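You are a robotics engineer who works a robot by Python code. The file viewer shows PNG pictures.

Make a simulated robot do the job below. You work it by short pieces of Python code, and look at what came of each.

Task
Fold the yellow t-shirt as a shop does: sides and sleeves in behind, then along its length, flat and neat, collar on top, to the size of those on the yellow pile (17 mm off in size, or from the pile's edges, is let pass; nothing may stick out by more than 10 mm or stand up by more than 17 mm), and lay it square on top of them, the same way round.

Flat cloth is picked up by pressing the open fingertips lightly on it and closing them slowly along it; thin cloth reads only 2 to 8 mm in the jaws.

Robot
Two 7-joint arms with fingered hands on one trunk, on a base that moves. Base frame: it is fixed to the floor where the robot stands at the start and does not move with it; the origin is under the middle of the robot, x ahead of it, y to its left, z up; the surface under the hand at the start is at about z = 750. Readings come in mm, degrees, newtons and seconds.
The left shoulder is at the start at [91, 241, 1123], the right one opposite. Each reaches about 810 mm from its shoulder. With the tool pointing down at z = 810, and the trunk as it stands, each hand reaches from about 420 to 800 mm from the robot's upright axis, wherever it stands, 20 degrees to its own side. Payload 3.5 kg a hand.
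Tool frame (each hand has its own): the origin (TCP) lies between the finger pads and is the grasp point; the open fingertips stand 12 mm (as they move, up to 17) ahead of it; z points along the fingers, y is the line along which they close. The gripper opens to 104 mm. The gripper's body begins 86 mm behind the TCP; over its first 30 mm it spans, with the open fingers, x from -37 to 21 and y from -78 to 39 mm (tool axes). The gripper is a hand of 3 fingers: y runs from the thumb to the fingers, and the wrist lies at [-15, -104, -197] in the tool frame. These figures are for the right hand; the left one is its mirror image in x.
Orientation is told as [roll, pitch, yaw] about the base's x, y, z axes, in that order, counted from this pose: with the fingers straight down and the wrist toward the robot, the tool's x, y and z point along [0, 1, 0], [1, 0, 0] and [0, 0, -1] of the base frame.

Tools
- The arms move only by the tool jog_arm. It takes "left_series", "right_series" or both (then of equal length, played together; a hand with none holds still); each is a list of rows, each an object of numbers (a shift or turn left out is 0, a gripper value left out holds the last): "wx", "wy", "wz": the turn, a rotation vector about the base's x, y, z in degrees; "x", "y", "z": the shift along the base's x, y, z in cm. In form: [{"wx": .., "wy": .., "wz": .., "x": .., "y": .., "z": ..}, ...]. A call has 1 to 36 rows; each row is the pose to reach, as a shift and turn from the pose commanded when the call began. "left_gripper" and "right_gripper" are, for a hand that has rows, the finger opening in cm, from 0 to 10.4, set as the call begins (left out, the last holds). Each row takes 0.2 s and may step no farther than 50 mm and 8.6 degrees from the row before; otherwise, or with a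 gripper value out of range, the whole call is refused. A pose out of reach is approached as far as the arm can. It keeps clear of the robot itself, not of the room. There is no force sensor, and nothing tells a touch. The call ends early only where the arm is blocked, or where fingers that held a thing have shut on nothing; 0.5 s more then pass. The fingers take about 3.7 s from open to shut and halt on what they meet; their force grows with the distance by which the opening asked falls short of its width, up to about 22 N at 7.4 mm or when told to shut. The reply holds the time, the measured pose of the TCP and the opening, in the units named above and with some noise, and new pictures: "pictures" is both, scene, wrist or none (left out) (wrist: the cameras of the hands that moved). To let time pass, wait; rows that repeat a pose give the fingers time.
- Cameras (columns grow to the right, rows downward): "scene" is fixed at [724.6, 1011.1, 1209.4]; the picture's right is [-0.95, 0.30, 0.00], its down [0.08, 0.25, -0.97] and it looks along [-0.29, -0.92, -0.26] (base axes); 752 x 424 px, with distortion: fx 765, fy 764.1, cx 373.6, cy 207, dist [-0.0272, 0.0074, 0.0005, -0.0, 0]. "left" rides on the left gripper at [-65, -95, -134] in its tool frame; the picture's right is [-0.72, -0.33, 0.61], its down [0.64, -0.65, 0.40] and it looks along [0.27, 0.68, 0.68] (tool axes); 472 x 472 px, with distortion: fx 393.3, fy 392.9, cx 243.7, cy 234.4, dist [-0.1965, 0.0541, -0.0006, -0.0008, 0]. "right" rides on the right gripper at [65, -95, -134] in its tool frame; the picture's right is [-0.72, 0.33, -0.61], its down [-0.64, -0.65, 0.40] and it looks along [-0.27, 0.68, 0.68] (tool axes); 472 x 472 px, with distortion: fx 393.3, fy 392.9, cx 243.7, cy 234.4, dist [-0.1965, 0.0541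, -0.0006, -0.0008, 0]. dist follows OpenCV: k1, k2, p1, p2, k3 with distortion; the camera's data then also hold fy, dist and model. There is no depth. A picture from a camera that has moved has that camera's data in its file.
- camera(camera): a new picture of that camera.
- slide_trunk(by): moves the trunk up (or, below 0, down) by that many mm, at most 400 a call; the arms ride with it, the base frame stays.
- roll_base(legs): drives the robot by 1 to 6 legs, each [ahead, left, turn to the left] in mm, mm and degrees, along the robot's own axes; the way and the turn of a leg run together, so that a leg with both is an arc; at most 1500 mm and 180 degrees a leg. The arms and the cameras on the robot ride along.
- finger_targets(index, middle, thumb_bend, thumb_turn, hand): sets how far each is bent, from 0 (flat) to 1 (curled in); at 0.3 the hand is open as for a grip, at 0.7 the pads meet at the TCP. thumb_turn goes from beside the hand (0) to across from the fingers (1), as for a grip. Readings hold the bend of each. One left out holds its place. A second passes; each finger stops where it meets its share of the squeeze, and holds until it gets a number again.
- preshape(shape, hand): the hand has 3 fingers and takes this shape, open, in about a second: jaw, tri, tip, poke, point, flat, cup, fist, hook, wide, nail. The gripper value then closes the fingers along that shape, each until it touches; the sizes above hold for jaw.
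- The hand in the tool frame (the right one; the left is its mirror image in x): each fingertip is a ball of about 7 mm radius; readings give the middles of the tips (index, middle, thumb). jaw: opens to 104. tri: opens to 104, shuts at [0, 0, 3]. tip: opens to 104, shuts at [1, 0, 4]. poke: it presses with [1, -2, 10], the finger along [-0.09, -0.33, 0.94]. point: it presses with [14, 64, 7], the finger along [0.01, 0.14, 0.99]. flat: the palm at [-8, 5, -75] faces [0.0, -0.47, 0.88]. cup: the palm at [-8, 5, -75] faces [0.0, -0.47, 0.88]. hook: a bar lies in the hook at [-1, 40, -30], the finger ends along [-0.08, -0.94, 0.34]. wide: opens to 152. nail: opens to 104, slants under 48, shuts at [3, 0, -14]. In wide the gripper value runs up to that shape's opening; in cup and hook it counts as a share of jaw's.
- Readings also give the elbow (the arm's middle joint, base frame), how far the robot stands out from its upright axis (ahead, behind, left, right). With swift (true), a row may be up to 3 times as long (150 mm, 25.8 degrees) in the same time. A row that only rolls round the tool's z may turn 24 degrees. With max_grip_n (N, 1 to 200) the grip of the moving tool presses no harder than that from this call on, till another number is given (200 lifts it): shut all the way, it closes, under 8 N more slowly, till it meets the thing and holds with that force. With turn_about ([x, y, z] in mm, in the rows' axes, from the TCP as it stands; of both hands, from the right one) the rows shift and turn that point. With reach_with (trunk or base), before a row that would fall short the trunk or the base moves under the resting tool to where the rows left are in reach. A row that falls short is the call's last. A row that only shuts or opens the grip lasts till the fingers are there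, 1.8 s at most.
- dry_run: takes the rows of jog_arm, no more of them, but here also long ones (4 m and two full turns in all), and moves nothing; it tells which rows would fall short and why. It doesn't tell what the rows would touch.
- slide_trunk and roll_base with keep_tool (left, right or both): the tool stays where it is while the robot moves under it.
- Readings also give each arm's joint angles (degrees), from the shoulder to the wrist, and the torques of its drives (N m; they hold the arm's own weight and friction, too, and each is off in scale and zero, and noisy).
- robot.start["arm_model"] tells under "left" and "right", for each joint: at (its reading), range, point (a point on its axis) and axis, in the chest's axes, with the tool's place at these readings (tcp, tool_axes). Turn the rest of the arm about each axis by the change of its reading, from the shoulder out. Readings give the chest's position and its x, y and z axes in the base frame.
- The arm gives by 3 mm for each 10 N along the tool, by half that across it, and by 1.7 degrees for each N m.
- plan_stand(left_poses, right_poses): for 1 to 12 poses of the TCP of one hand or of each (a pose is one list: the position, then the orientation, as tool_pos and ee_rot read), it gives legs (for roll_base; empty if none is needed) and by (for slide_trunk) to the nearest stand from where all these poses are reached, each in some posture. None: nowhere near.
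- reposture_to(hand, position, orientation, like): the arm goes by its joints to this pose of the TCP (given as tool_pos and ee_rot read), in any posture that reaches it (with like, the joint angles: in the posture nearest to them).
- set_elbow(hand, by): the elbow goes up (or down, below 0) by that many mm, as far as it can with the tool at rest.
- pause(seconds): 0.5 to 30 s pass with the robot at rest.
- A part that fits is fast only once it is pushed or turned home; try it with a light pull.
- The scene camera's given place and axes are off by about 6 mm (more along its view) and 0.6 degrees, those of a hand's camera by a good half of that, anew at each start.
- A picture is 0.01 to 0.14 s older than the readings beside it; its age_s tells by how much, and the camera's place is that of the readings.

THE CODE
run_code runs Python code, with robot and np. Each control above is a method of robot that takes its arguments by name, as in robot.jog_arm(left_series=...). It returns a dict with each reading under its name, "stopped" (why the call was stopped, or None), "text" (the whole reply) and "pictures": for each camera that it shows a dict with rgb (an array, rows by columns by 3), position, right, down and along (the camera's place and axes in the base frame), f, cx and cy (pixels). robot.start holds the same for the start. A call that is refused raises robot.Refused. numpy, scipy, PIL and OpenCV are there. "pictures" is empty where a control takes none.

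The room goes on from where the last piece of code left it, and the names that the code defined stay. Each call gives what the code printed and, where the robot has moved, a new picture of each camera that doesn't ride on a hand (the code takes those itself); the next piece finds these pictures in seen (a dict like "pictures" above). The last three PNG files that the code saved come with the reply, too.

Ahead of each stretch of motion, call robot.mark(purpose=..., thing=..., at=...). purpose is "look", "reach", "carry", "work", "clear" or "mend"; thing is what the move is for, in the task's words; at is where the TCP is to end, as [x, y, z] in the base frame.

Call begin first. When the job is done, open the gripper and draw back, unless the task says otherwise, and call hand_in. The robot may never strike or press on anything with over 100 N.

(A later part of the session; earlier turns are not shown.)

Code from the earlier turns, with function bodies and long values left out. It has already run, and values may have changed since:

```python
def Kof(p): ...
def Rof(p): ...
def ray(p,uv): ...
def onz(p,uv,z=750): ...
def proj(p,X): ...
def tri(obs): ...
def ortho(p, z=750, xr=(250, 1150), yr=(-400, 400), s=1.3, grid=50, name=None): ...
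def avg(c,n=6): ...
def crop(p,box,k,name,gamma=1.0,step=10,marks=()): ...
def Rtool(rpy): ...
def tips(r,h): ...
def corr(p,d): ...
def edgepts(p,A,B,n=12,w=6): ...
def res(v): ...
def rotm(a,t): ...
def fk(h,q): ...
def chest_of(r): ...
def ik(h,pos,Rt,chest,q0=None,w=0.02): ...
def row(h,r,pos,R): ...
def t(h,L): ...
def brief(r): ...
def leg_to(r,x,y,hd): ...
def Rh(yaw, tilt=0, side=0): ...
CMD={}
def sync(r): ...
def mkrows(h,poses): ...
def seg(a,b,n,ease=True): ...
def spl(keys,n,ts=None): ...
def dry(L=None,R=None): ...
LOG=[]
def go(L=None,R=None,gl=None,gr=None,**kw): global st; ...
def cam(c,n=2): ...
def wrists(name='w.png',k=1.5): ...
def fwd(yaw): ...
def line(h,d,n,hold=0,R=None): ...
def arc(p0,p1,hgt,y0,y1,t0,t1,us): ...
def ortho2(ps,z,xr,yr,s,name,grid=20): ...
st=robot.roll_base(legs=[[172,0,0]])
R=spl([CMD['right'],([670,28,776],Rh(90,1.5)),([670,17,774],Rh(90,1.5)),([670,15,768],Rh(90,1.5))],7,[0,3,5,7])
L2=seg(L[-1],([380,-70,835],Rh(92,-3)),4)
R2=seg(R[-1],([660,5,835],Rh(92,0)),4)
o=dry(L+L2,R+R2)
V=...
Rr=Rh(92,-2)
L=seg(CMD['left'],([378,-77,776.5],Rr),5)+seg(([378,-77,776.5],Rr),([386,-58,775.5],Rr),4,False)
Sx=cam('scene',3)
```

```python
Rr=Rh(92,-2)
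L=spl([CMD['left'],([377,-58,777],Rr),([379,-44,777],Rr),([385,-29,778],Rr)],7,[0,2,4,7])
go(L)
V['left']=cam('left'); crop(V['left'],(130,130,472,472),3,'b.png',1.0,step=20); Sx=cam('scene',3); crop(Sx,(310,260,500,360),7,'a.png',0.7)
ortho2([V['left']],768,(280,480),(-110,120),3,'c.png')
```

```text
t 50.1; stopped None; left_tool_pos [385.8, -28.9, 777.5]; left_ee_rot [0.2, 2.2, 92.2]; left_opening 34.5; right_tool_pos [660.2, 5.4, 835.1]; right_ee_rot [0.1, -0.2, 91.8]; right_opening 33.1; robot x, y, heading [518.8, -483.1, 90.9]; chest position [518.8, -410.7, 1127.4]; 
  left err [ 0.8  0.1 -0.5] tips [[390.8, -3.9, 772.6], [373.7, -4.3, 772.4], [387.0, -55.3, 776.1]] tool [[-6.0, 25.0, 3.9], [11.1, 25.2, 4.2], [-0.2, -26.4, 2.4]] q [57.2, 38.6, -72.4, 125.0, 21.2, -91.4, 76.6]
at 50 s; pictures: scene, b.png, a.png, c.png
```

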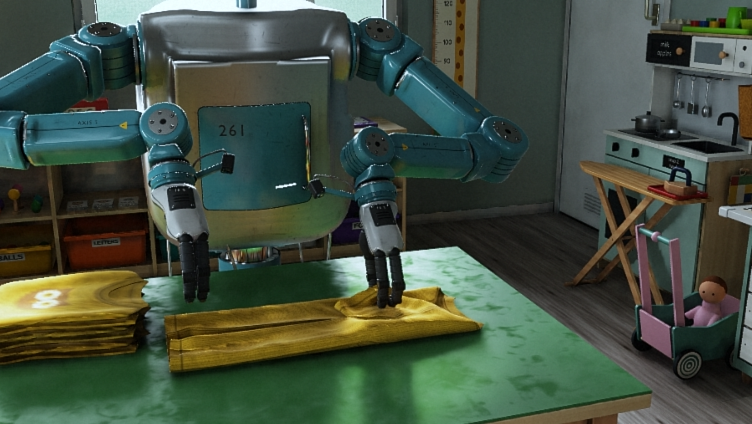

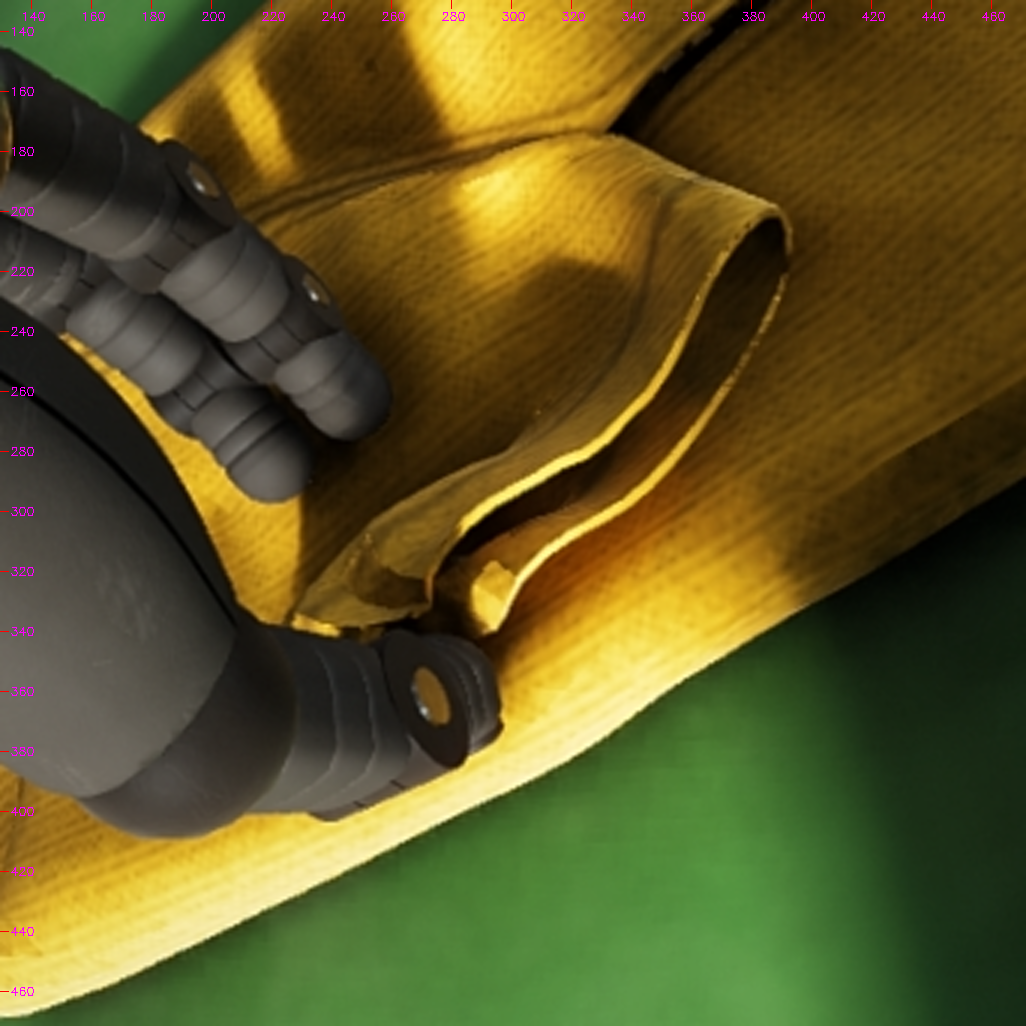

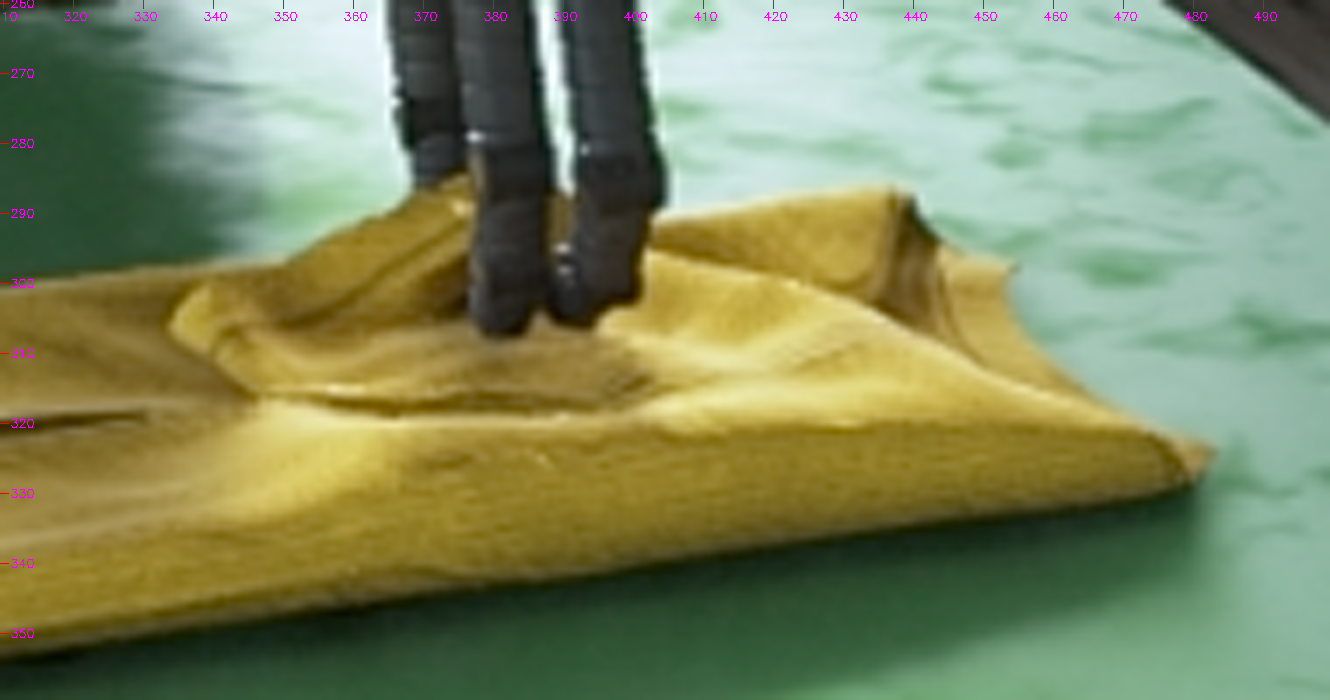

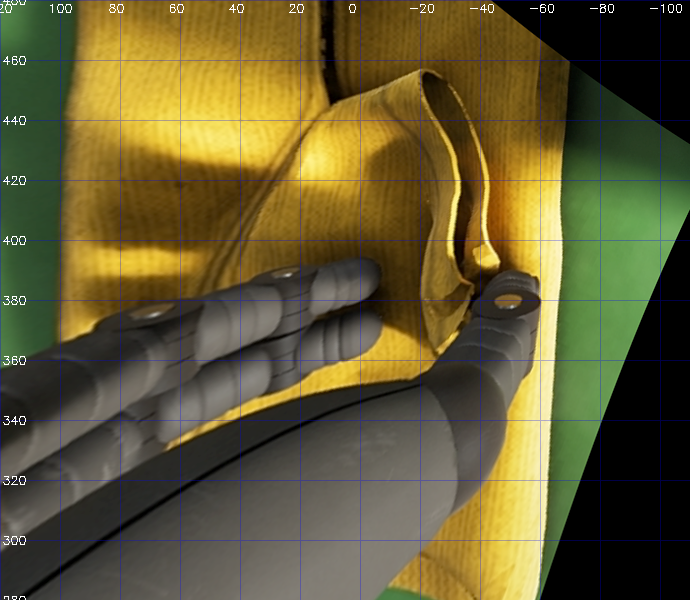

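```python
go(seg(CMD['left'],([378,-32,815],Rh(92,0)),4))
V['left']=cam('left'); crop(V['left'],(130,130,472,472),3,'b.png',1.0,step=20); Sx=cam('scene',3); crop(Sx,(310,260,500,360),7,'a.png',0.7)
ortho2([V['left']],770,(280,480),(-110,120),3,'c.png')
```

```text
t 51.3; stopped None; left_tool_pos [377.7, -32.6, 814.5]; left_ee_rot [0.2, 0.0, 92.1]; left_opening 34.5; right_tool_pos [660.2, 5.2, 835.3]; right_ee_rot [0.1, -0.2, 91.8]; right_opening 33.1; robot x, y, heading [518.8, -483.1, 90.9]; chest position [518.7, -410.9, 1127.4]; 
  left err [-0.3 -0.6 -0.5] tips [[382.8, -7.4, 810.6], [365.7, -7.8, 810.3], [378.9, -59.0, 812.1]] tool [[-6.0, 25.0, 3.9], [11.1, 25.2, 4.2], [-0.2, -26.4, 2.4]] q [59.2, 40.4, -69.7, 130.9, 23.1, -96.0, 76.4]
at 51 s; pictures: scene, b.png, a.png, c.png
```

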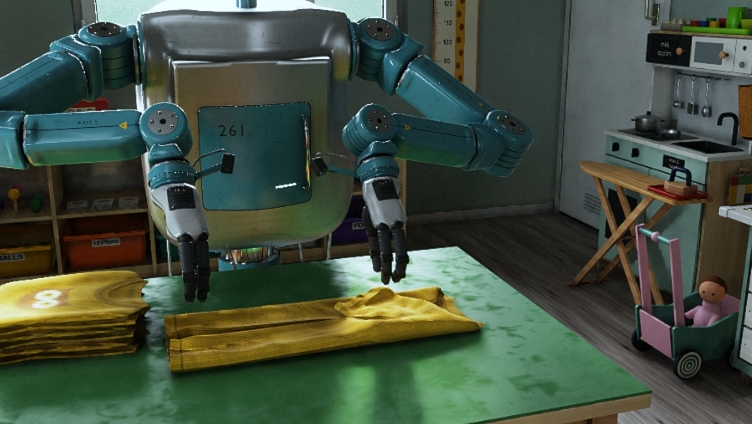

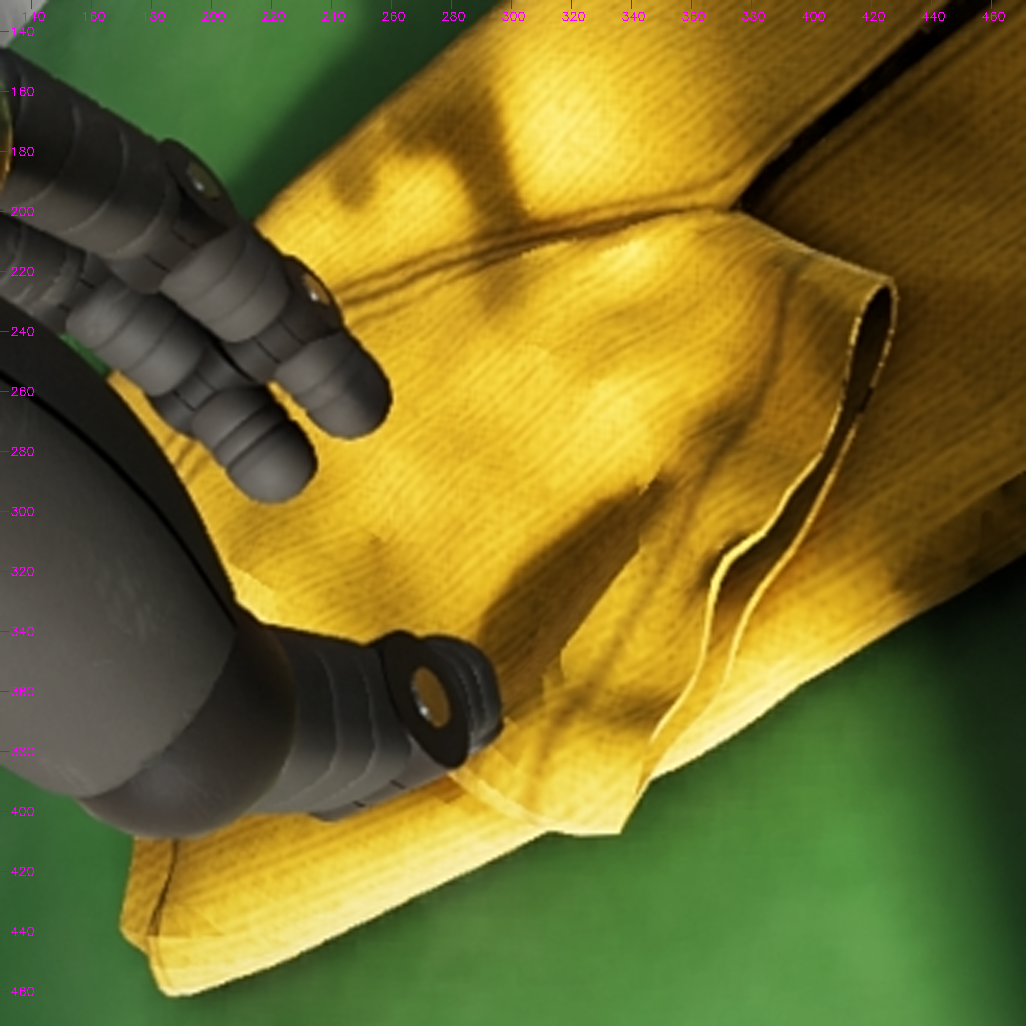

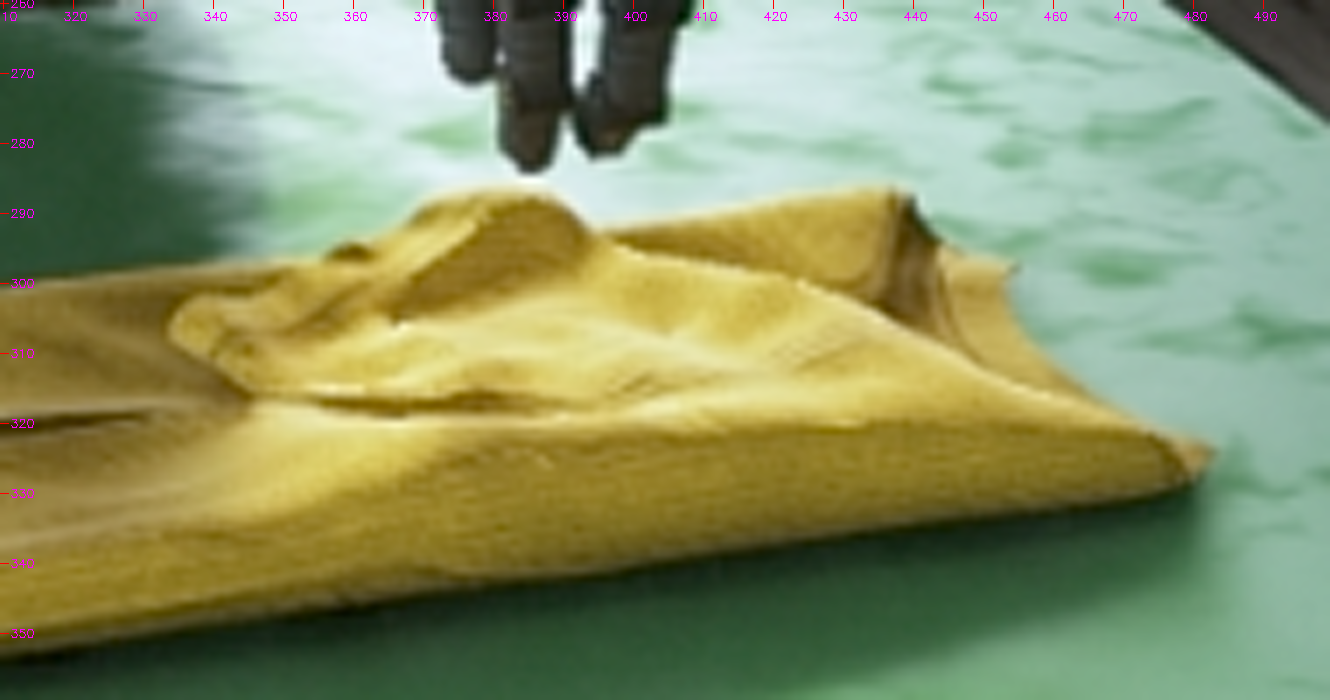

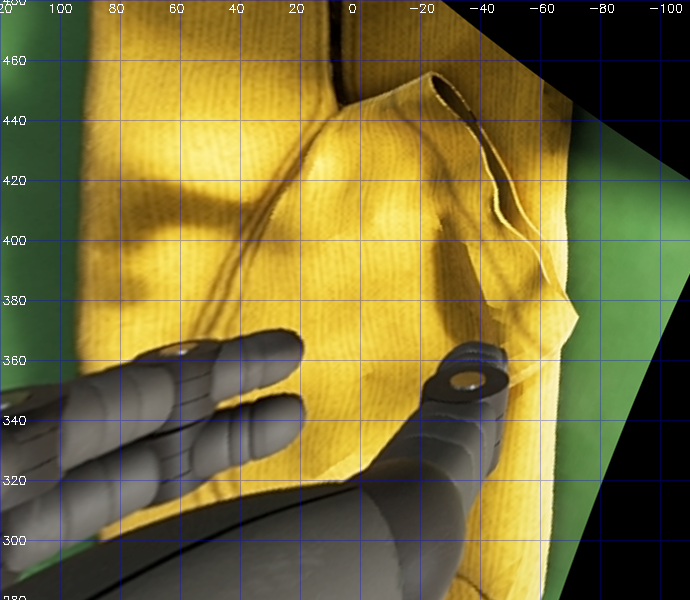

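```python
Vl=V['left']
print('near shoulder top',tri([(Sx,(438,286.5)),(Vl,(180,450))]))
print('near collar tip',tri([(Sx,(454.5,297.5)),(Vl,(170,438))]))
for uv in [(187,462),(240,442),(300,412),(360,383),(420,345),(470,315)]: print(uv,[onz(Vl,uv,z).round(1).tolist() for z in(755,762)])
print('tip',[onz(Vl,(336.5,407),z).round(1).tolist() for z in(765,770,775)])
for uv in [(481,328),(440,333.5),(380,341),(320,350),(250,359),(171,371)]: print(uv,[onz(Sx,uv,z).round(1).tolist() for z in(752,755)])
print([onz(Sx,(483.5,324),z).round(1) for z in(752,755,758)],[onz(Sx,(454.5,297.5),z).round(1) for z in(752,755,758)])
```

```text
near shoulder top (array([278.64655199, -52.38093574, 771.08564365]), [2.0, 2.0])
near collar tip (array([257.03247475, -35.66916802, 755.91252336]), [1.8, 1.8])
(187, 462) [[263.6, -54.5, 755.0], [270.4, -57.0, 762.0]]
(240, 442) [[306.9, -59.2, 755.0], [312.1, -61.5, 762.0]]
(300, 412) [[349.2, -61.3, 755.0], [352.7, -63.5, 762.0]]
(360, 383) [[385.2, -64.5, 755.0], [387.4, -66.6, 762.0]]
(420, 345) [[419.5, -64.8, 755.0], [420.4, -66.9, 762.0]]
(470, 315) [[445.8, -66.5, 755.0], [445.7, -68.5, 762.0]]
tip [[372.8, -71.4, 765.0], [374.9, -72.8, 770.0], [376.9, -74.2, 775.0]]
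(481, 328) [[265.6, 78.7, 752.0], [268.6, 84.8, 755.0]]
(440, 333.5) [[329.4, 78.2, 752.0], [331.9, 84.3, 755.0]]
(380, 341) [[418.5, 75.8, 752.0], [420.4, 81.9, 755.0]]
(320, 350) [[504.9, 78.2, 752.0], [506.3, 84.3, 755.0]]
(250, 359) [[599.9, 76.6, 752.0], [600.7, 82.7, 755.0]]
(171, 371) [[702.1, 80.4, 752.0], [702.2, 86.4, 755.0]]
[array([256.1,  66.9, 752. ]), array([259.1,  73.1, 755. ]), array([262.1,  79.2, 758. ])] [array([255.6, -41.7, 752. ]), array([258.7, -34.8, 755. ]), array([261.7, -28. , 758. ])]
at 51 s; pictures: none, as the robot has not moved
```

```python
robot.mark(purpose='work',thing='yellow t-shirt (ease the shoulder flaps out to width)',at=[318,16,765])
Rr=Rh(90,1.5)
go(spl([CMD['left'],([330,8,808],Rr),([318,16,790],Rr)],6),gl=64)
V['left']=cam('left'); crop(V['left'],(100,100,472,472),2,'b.png',1.0,step=20)
go(seg(CMD['left'],([318,16,765],Rr),4))
V['left']=cam('left'); crop(V['left'],(100,100,472,472),2,'c.png',1.0,step=20); Sx=cam('scene',3); crop(Sx,(310,260,500,360),7,'a.png',0.7)
```

```text
t 53.1; stopped None; left_tool_pos [317.8, 16.2, 789.7]; left_ee_rot [-0.2, -1.4, 90.2]; left_opening 63.2; right_tool_pos [660.1, 5.1, 834.9]; right_ee_rot [0.1, -0.2, 91.8]; right_opening 33.1; robot x, y, heading [518.8, -483.1, 90.9]; chest position [518.7, -410.5, 1126.5]; 
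  left err [-0.2  0.2 -0.3] tips [[323.7, 56.4, 786.3], [305.9, 55.3, 786.3], [317.4, -24.2, 786.2]] tool [[-6.0, 40.1, 4.4], [11.8, 39.0, 4.3], [0.5, -40.5, 2.5]] q [58.2, 50.4, -67.9, 122.0, 25.7, -76.9, 68.4]
t 54.2; stopped None; left_tool_pos [318.8, 16.0, 765.5]; left_ee_rot [-0.2, -1.4, 90.2]; left_opening 63.5; right_tool_pos [660.3, 5.1, 835.5]; right_ee_rot [0.1, -0.2, 91.8]; right_opening 33.1; robot x, y, heading [518.8, -483.1, 90.9]; chest position [518.8, -410.8, 1126.7]; 
  left err [0.8 0.  0.5] tips [[324.7, 56.2, 762.1], [306.9, 55.1, 762.1], [318.4, -24.4, 762.0]] tool [[-6.0, 40.1, 4.4], [11.8, 39.0, 4.3], [0.5, -40.5, 2.5]] q [55.6, 49.4, -68.9, 119.3, 22.4, -74.1, 68.9]
at 54 s; pictures: scene, b.png, c.png, a.png
```

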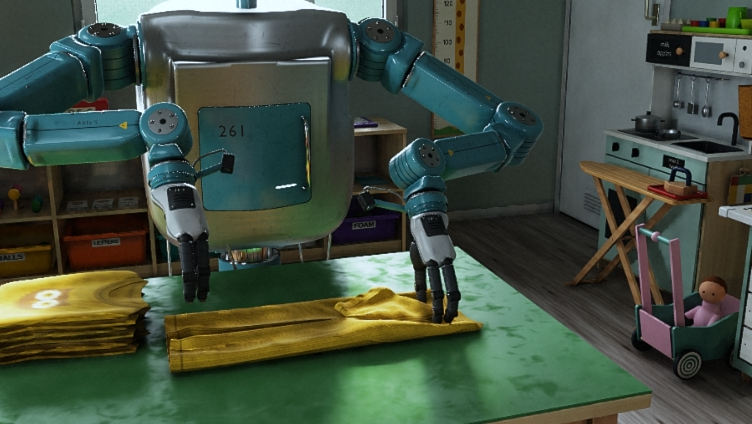

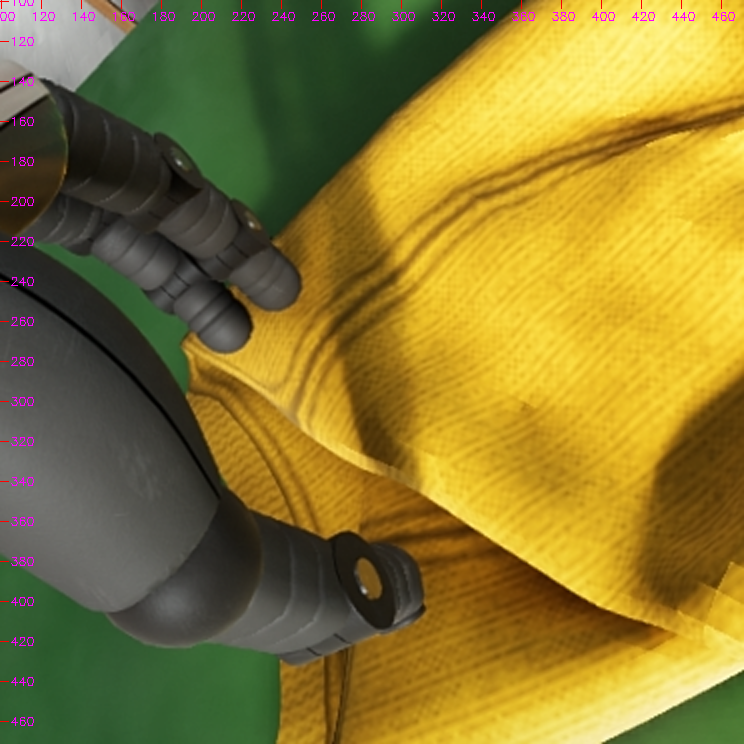

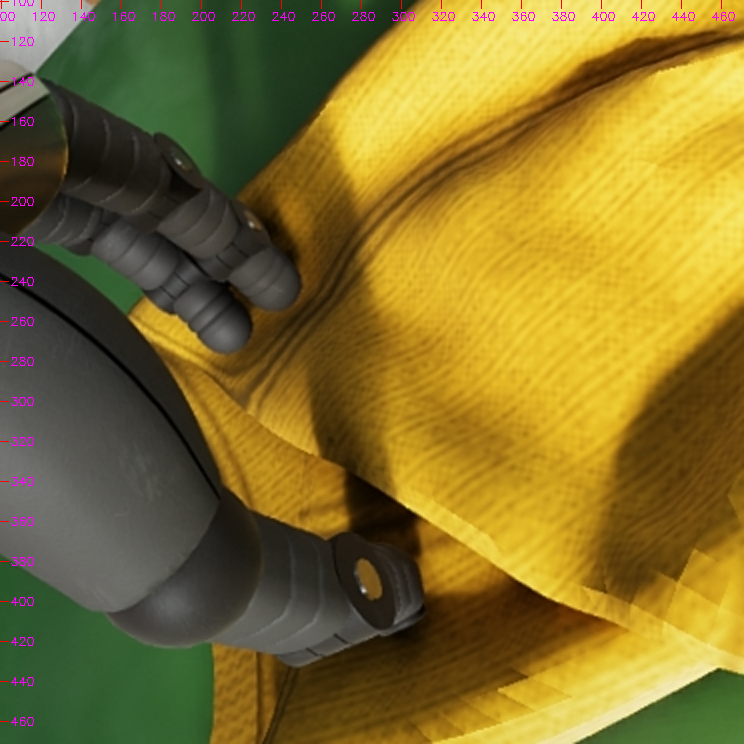

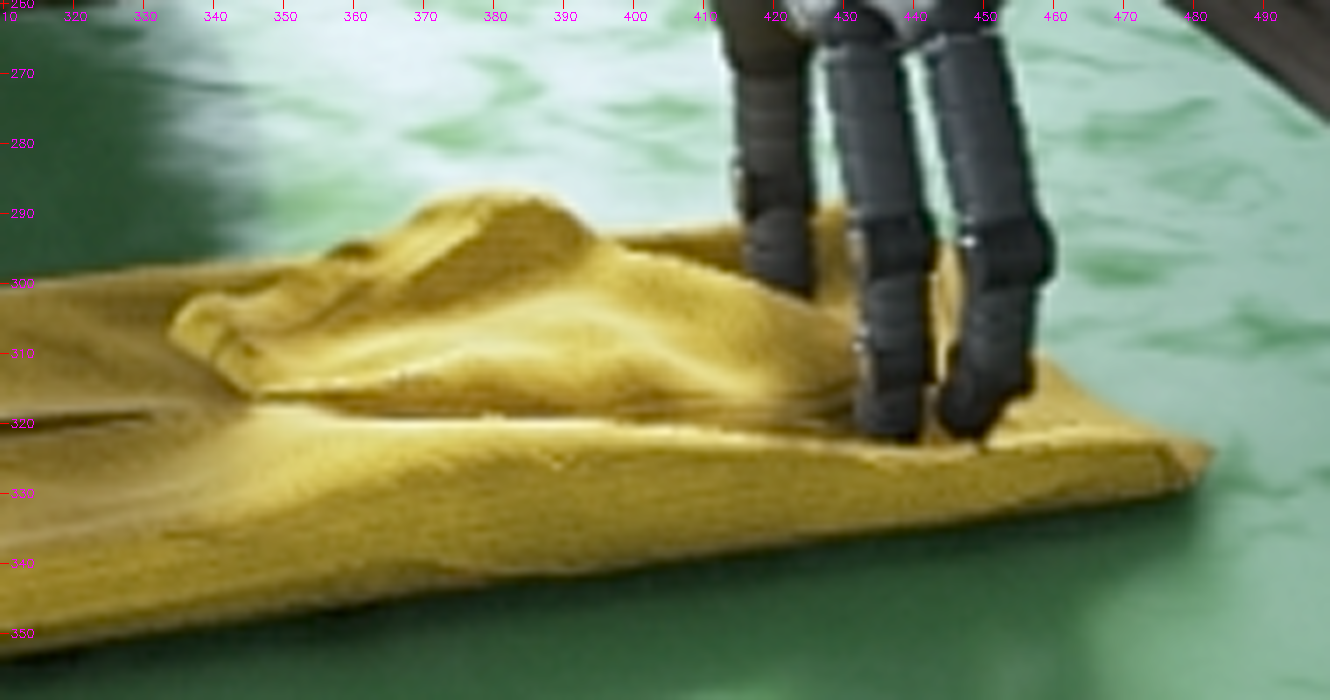

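```python
L=seg(CMD['left'],([318,16,763.3],Rr),1)+[([318,16,763],Rr)]*2+[([318,16,762.7],Rr)]*3
go(L,gl=102)
V['left']=cam('left'); crop(V['left'],(100,100,472,472),2,'c.png',1.0,step=20); Sx=cam('scene',3); crop(Sx,(310,260,500,360),7,'a.png',0.7)
ortho2([V['left']],762,(240,480),(-110,130),3,'b.png')
print(st['left_joint torques'],LOG[-2]['left_joint torques'],LOG[-3]['left_joint torques'])
```

```text
t 55.9; stopped None; left_tool_pos [318.8, 15.3, 763.6]; left_ee_rot [-0.3, -1.3, 90.2]; left_opening 95.1; right_tool_pos [660.3, 5.1, 835.3]; right_ee_rot [0.1, -0.2, 91.8]; right_opening 33.1; robot x, y, heading [518.9, -483.1, 90.9]; chest position [518.9, -410.8, 1126.6]; 
  left err [ 0.8 -0.7  0.9] tips [[324.4, 71.7, 761.6], [307.4, 71.7, 760.6], [318.8, -43.8, 760.3]] tool [[-5.8, 56.3, 3.3], [11.2, 56.4, 4.2], [0.2, -59.2, 2.0]] q [55.4, 49.4, -69.0, 119.2, 22.3, -74.0, 69.0]
[7.68, 1.66, 6.2, 1.28, -0.31, 0.05, -0.11] [7.53, 1.6, 6.09, 1.65, -0.19, 0.06, -0.06] [8.54, 1.97, 7.03, 2.07, -0.39, 0.24, 0.09]
at 56 s; pictures: scene, c.png, a.png, b.png
```

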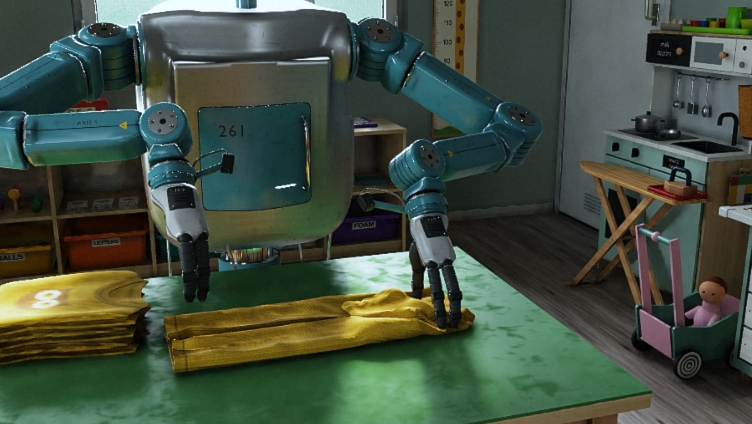

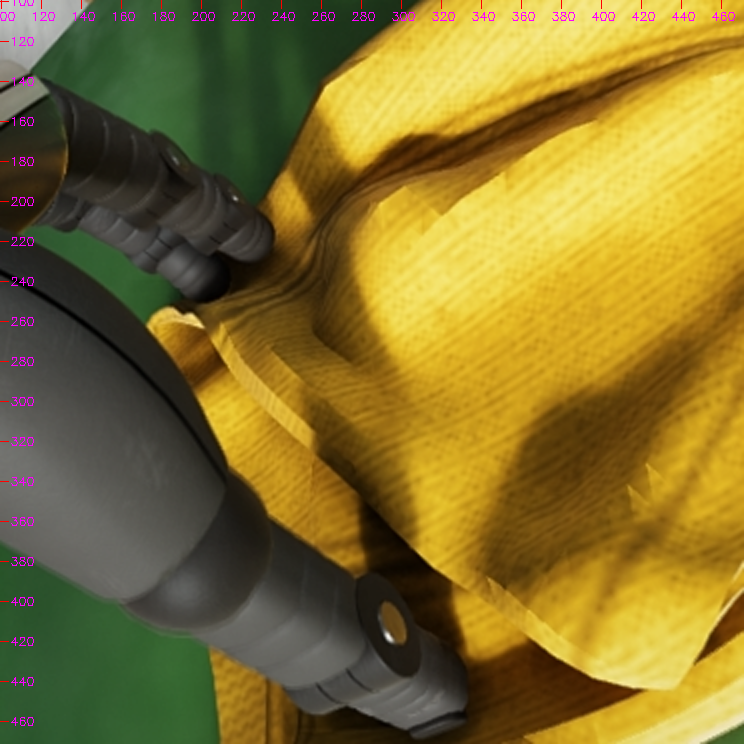

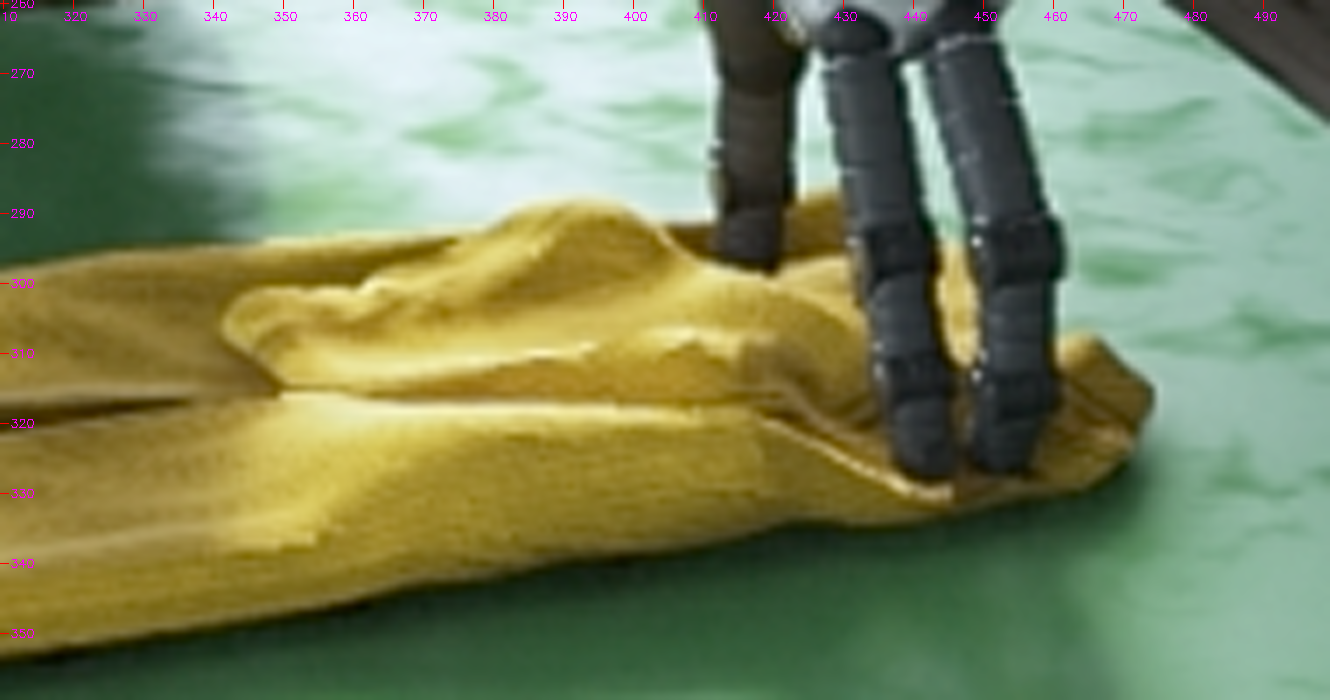

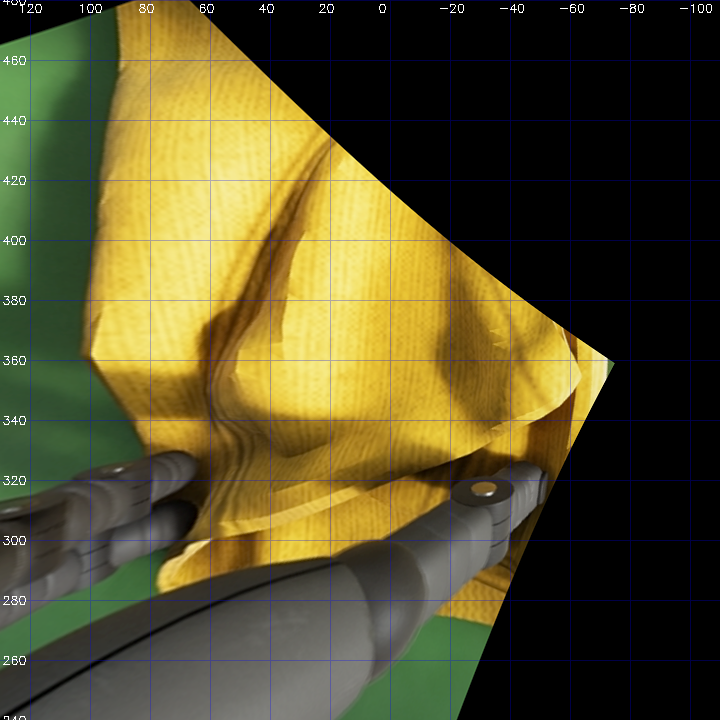

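```python
robot.mark(purpose='clear',thing='yellow t-shirt',at=[300,0,840])
go(spl([CMD['left'],([318,15,790],Rr),([300,0,840],Rh(88,-4))],6))
V=wrists(); Sx=cam('scene',4); crop(Sx,(130,240,500,400),4,'a.png',0.7)
ortho2([V['left'],V['right'],Sx],762,(240,730),(-110,150),1.8,'b.png')
```

```text
t 57.7; stopped None; left_tool_pos [300.3, -0.4, 839.7]; left_ee_rot [-0.1, 4.1, 87.9]; left_opening 96.9; right_tool_pos [660.3, 5.3, 835.2]; right_ee_rot [0.1, -0.2, 91.7]; right_opening 33.1; robot x, y, heading [518.8, -483.1, 90.9]; chest position [518.7, -410.8, 1127.4]; 
  left err [ 0.3 -0.4 -0.3] tips [[308.6, 56.8, 832.4], [291.4, 57.3, 832.1], [297.9, -59.5, 841.9]] tool [[-6.2, 57.8, 3.2], [11.0, 57.7, 3.5], [0.2, -59.2, 2.0]] q [64.3, 55.0, -63.6, 126.1, 41.4, -81.9, 62.3]
at 58 s; pictures: scene, w.png, a.png, b.png
```

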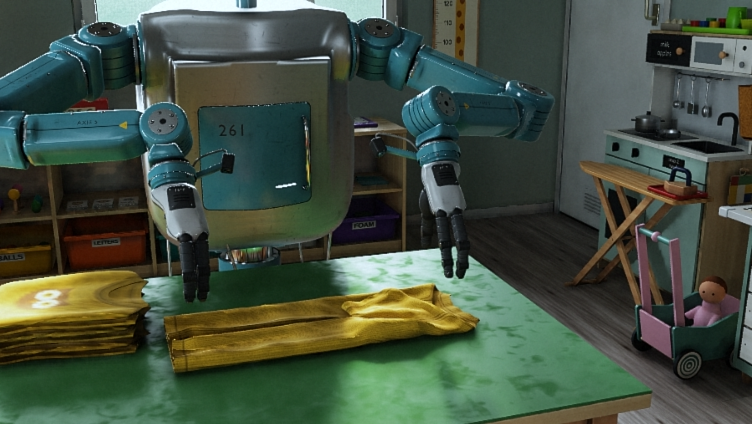

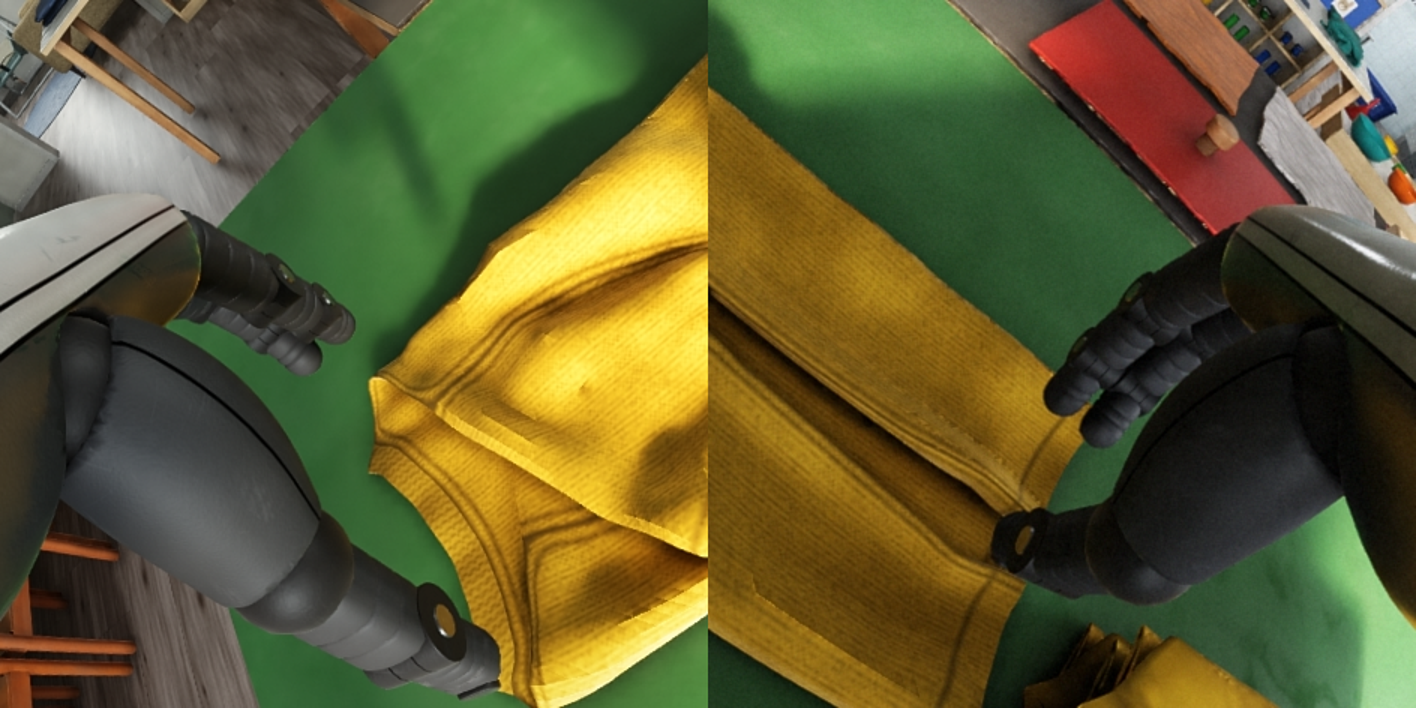

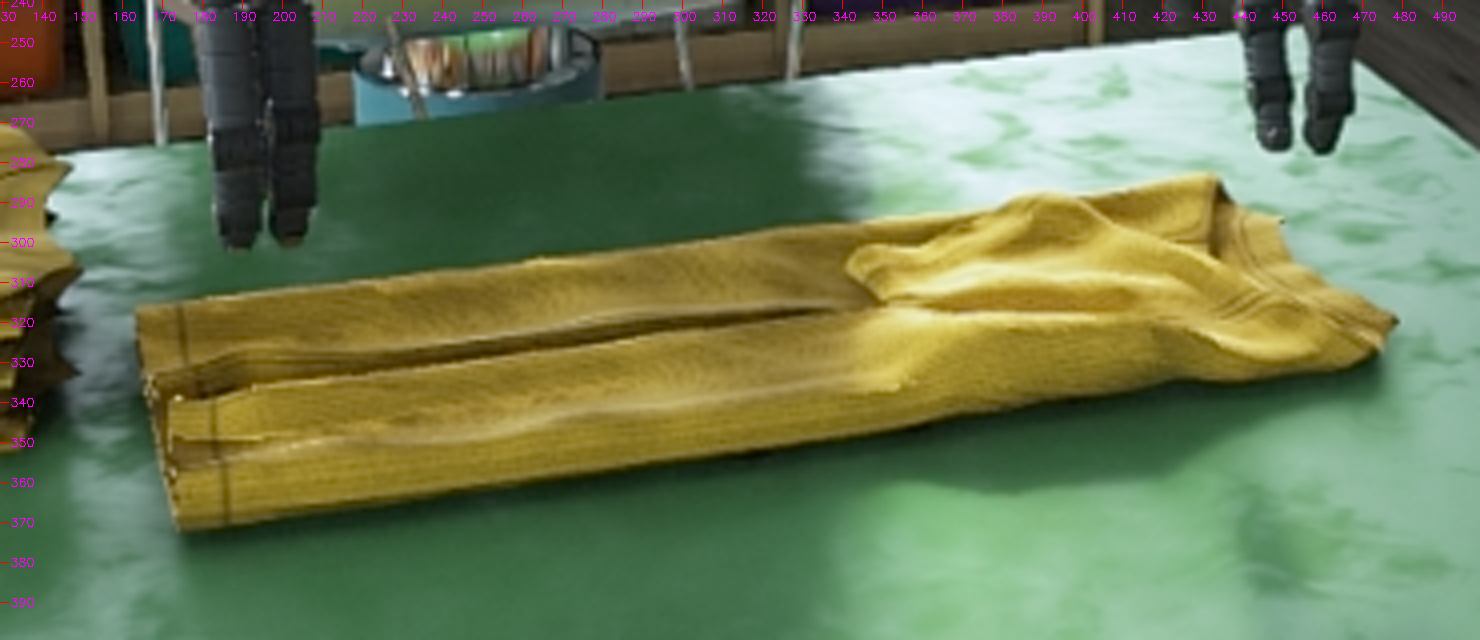

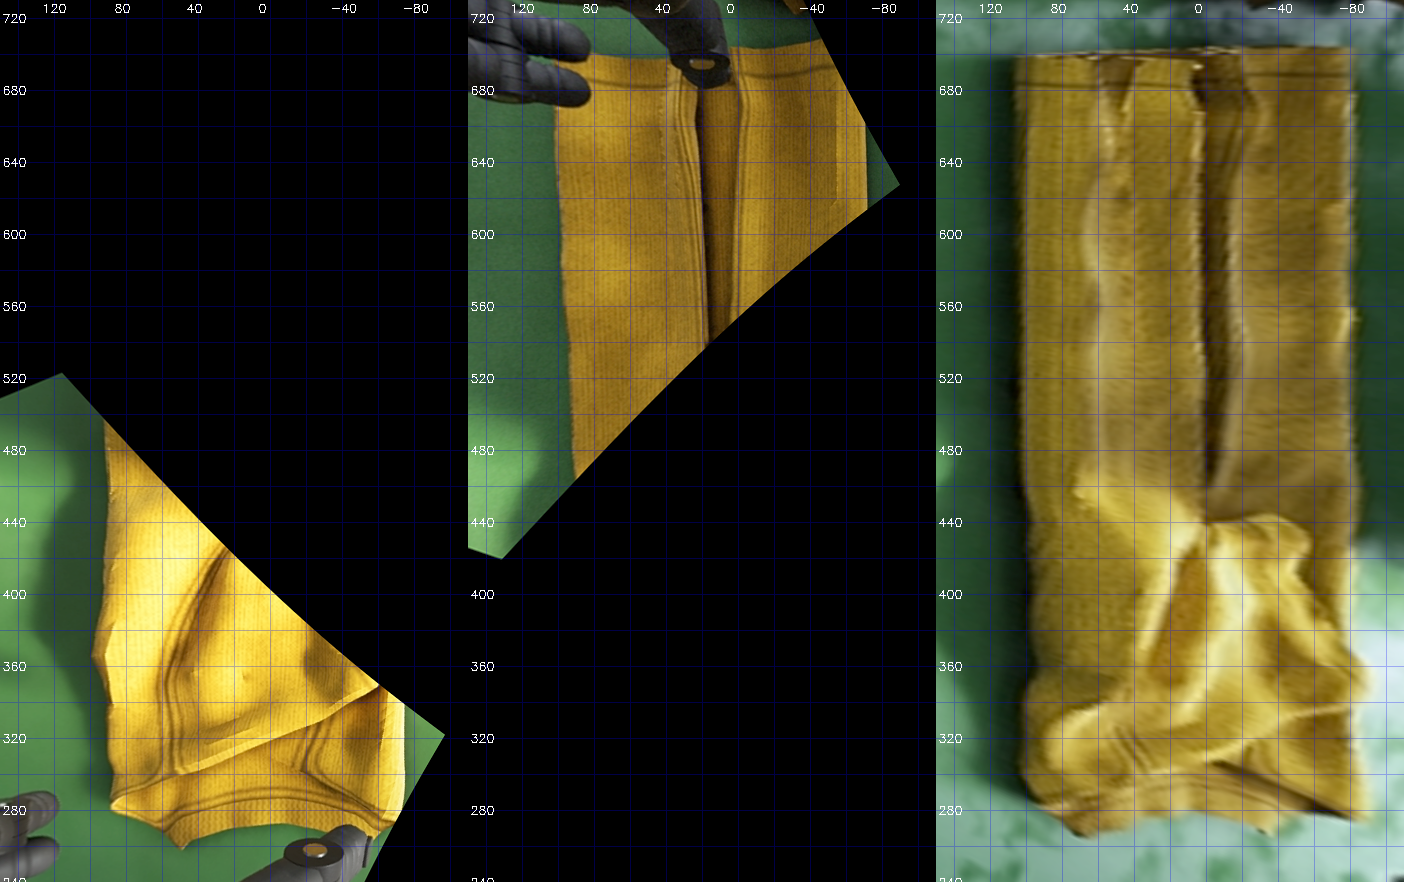

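```python
robot.mark(purpose='work',thing='yellow t-shirt (ease the near shoulder flap out)',at=[302,-25,763])
Rr=Rh(110,-0.5)
L=spl([CMD['left'],([298,-14,800],Rr),([298,-14,780],Rr)],7)
o=dry(L+seg(L[-1],([302,-25,763],Rr),2)+seg(L[-1],([245,-18,763],Rr),2))
if 'every row' in o['text']:
    go(L,gl=48)
    go(seg(CMD['left'],([298,-14,762.3],Rr),3))
    V['left']=cam('left'); crop(V['left'],(100,100,472,472),2,'c.png',1.0,step=20); Sx=cam('scene',3); crop(Sx,(310,260,500,360),7,'a.png',0.7)
```

```text
every row is in reach
left fingertips at the last pose, as now bent (base frame): [[231.0, 38.0, 760.0], [215.0, 33.0, 759.0], [265.0, -74.0, 762.0]]
t 60.2; stopped None; left_tool_pos [298.3, -14.3, 780.5]; left_ee_rot [0.1, 0.5, 109.9]; left_opening 48.1; right_tool_pos [660.2, 5.2, 835.3]; right_ee_rot [0.1, -0.2, 91.8]; right_opening 33.1; robot x, y, heading [518.8, -483.1, 90.9]; chest position [518.7, -410.9, 1127.4]; 
  left err [ 0.3 -0.3  0.5] tips [[292.6, 16.2, 775.8], [276.9, 11.1, 777.0], [309.0, -44.6, 778.7]] tool [[-5.0, 30.7, 4.4], [11.5, 31.2, 3.2], [0.2, -32.1, 2.1]] q [54.9, 48.5, -67.8, 125.7, 21.1, -93.2, 86.2]
t 61.1; stopped None; left_tool_pos [298.2, -13.7, 764.2]; left_ee_rot [0.1, 0.5, 109.8]; left_opening 48.1; right_tool_pos [660.2, 5.1, 835.4]; right_ee_rot [0.1, -0.2, 91.8]; right_opening 33.1; robot x, y, heading [518.8, -483.1, 90.9]; chest position [518.7, -411.1, 1127.5]; 
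  left err [0.2 0.3 1.9] tips [[292.5, 16.8, 759.5], [276.8, 11.7, 760.7], [309.1, -45.6, 762.0]] tool [[-5.0, 30.7, 4.4], [11.5, 31.2, 3.2], [0.5, -33.7, 2.5]] q [53.2, 48.1, -68.7, 123.7, 19.0, -90.9, 86.5]
at 62 s; pictures: scene, c.png, a.png
```

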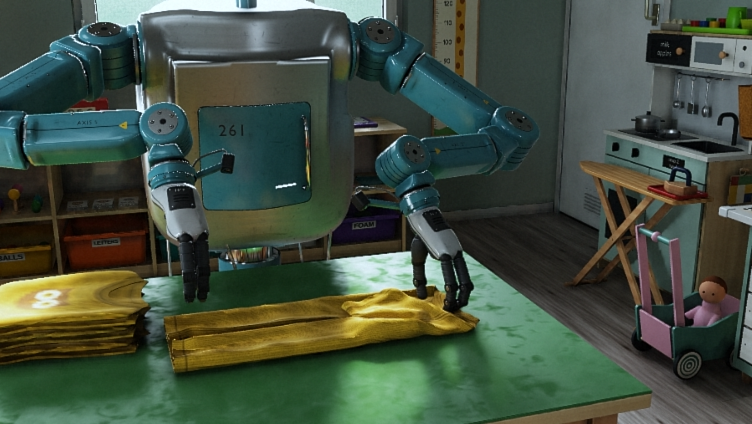

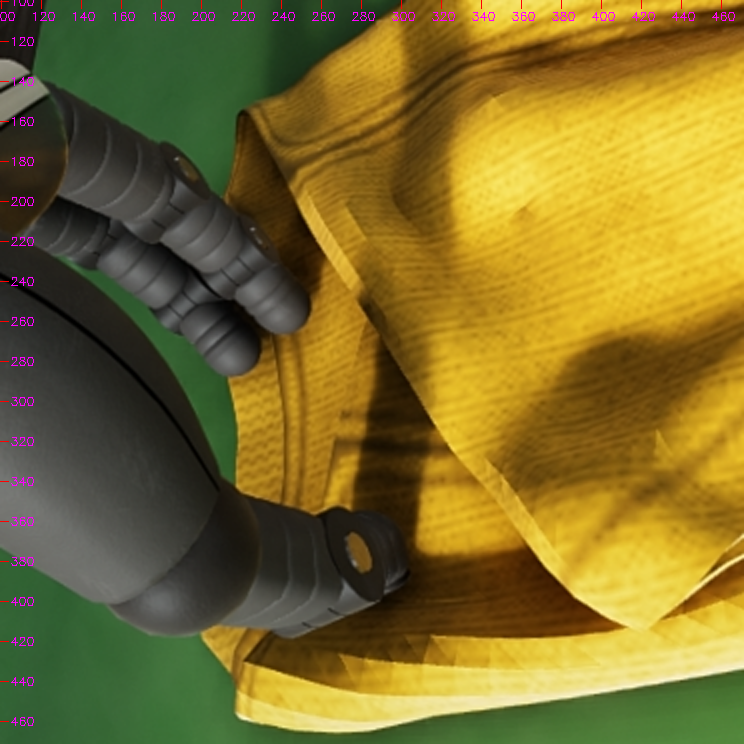

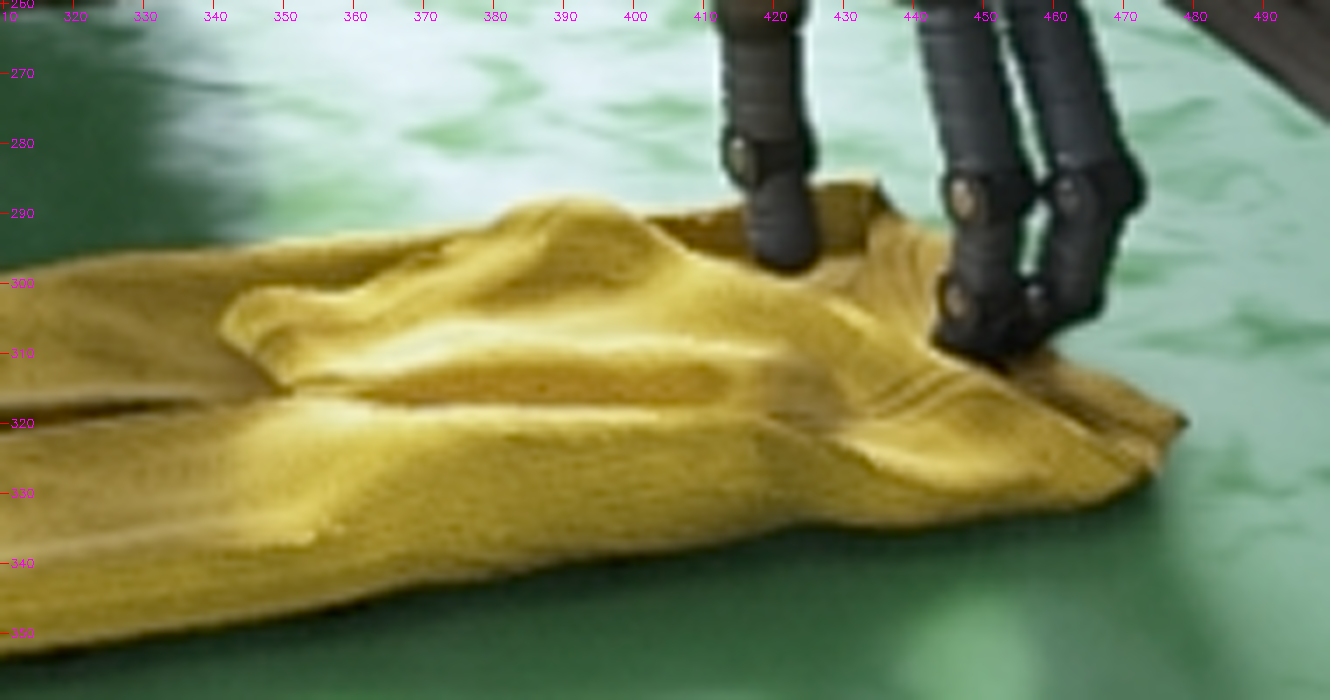

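```python
L=seg(CMD['left'],([296.5,-26.5,762.2],Rh(106,0.3)),4,False)
go(L,gl=72)
V['left']=cam('left'); crop(V['left'],(100,100,472,472),2,'c.png',1.0,step=20); Sx=cam('scene',3); crop(Sx,(310,260,500,360),7,'a.png',0.7)
ortho2([V['left']],762,(240,480),(-110,130),3,'b.png')
```

```text
t 64.5; stopped None; left_tool_pos [296.6, -26.0, 763.9]; left_ee_rot [0.2, -0.3, 106.1]; left_opening 73.1; right_tool_pos [660.4, 5.2, 835.3]; right_ee_rot [0.1, -0.2, 91.8]; right_opening 33.1; robot x, y, heading [518.9, -483.1, 90.9]; chest position [519.0, -411.0, 1127.5]; 
  left err [0.1 0.5 1.7] tips [[291.4, 15.1, 759.9], [274.3, 11.5, 759.8], [310.3, -71.9, 760.4]] tool [[-6.4, 40.9, 4.2], [11.0, 42.2, 4.4], [-0.5, -47.9, 3.2]] q [53.1, 51.1, -70.8, 126.9, 17.7, -88.3, 85.9]
at 65 s; pictures: scene, c.png, a.png, b.png
```

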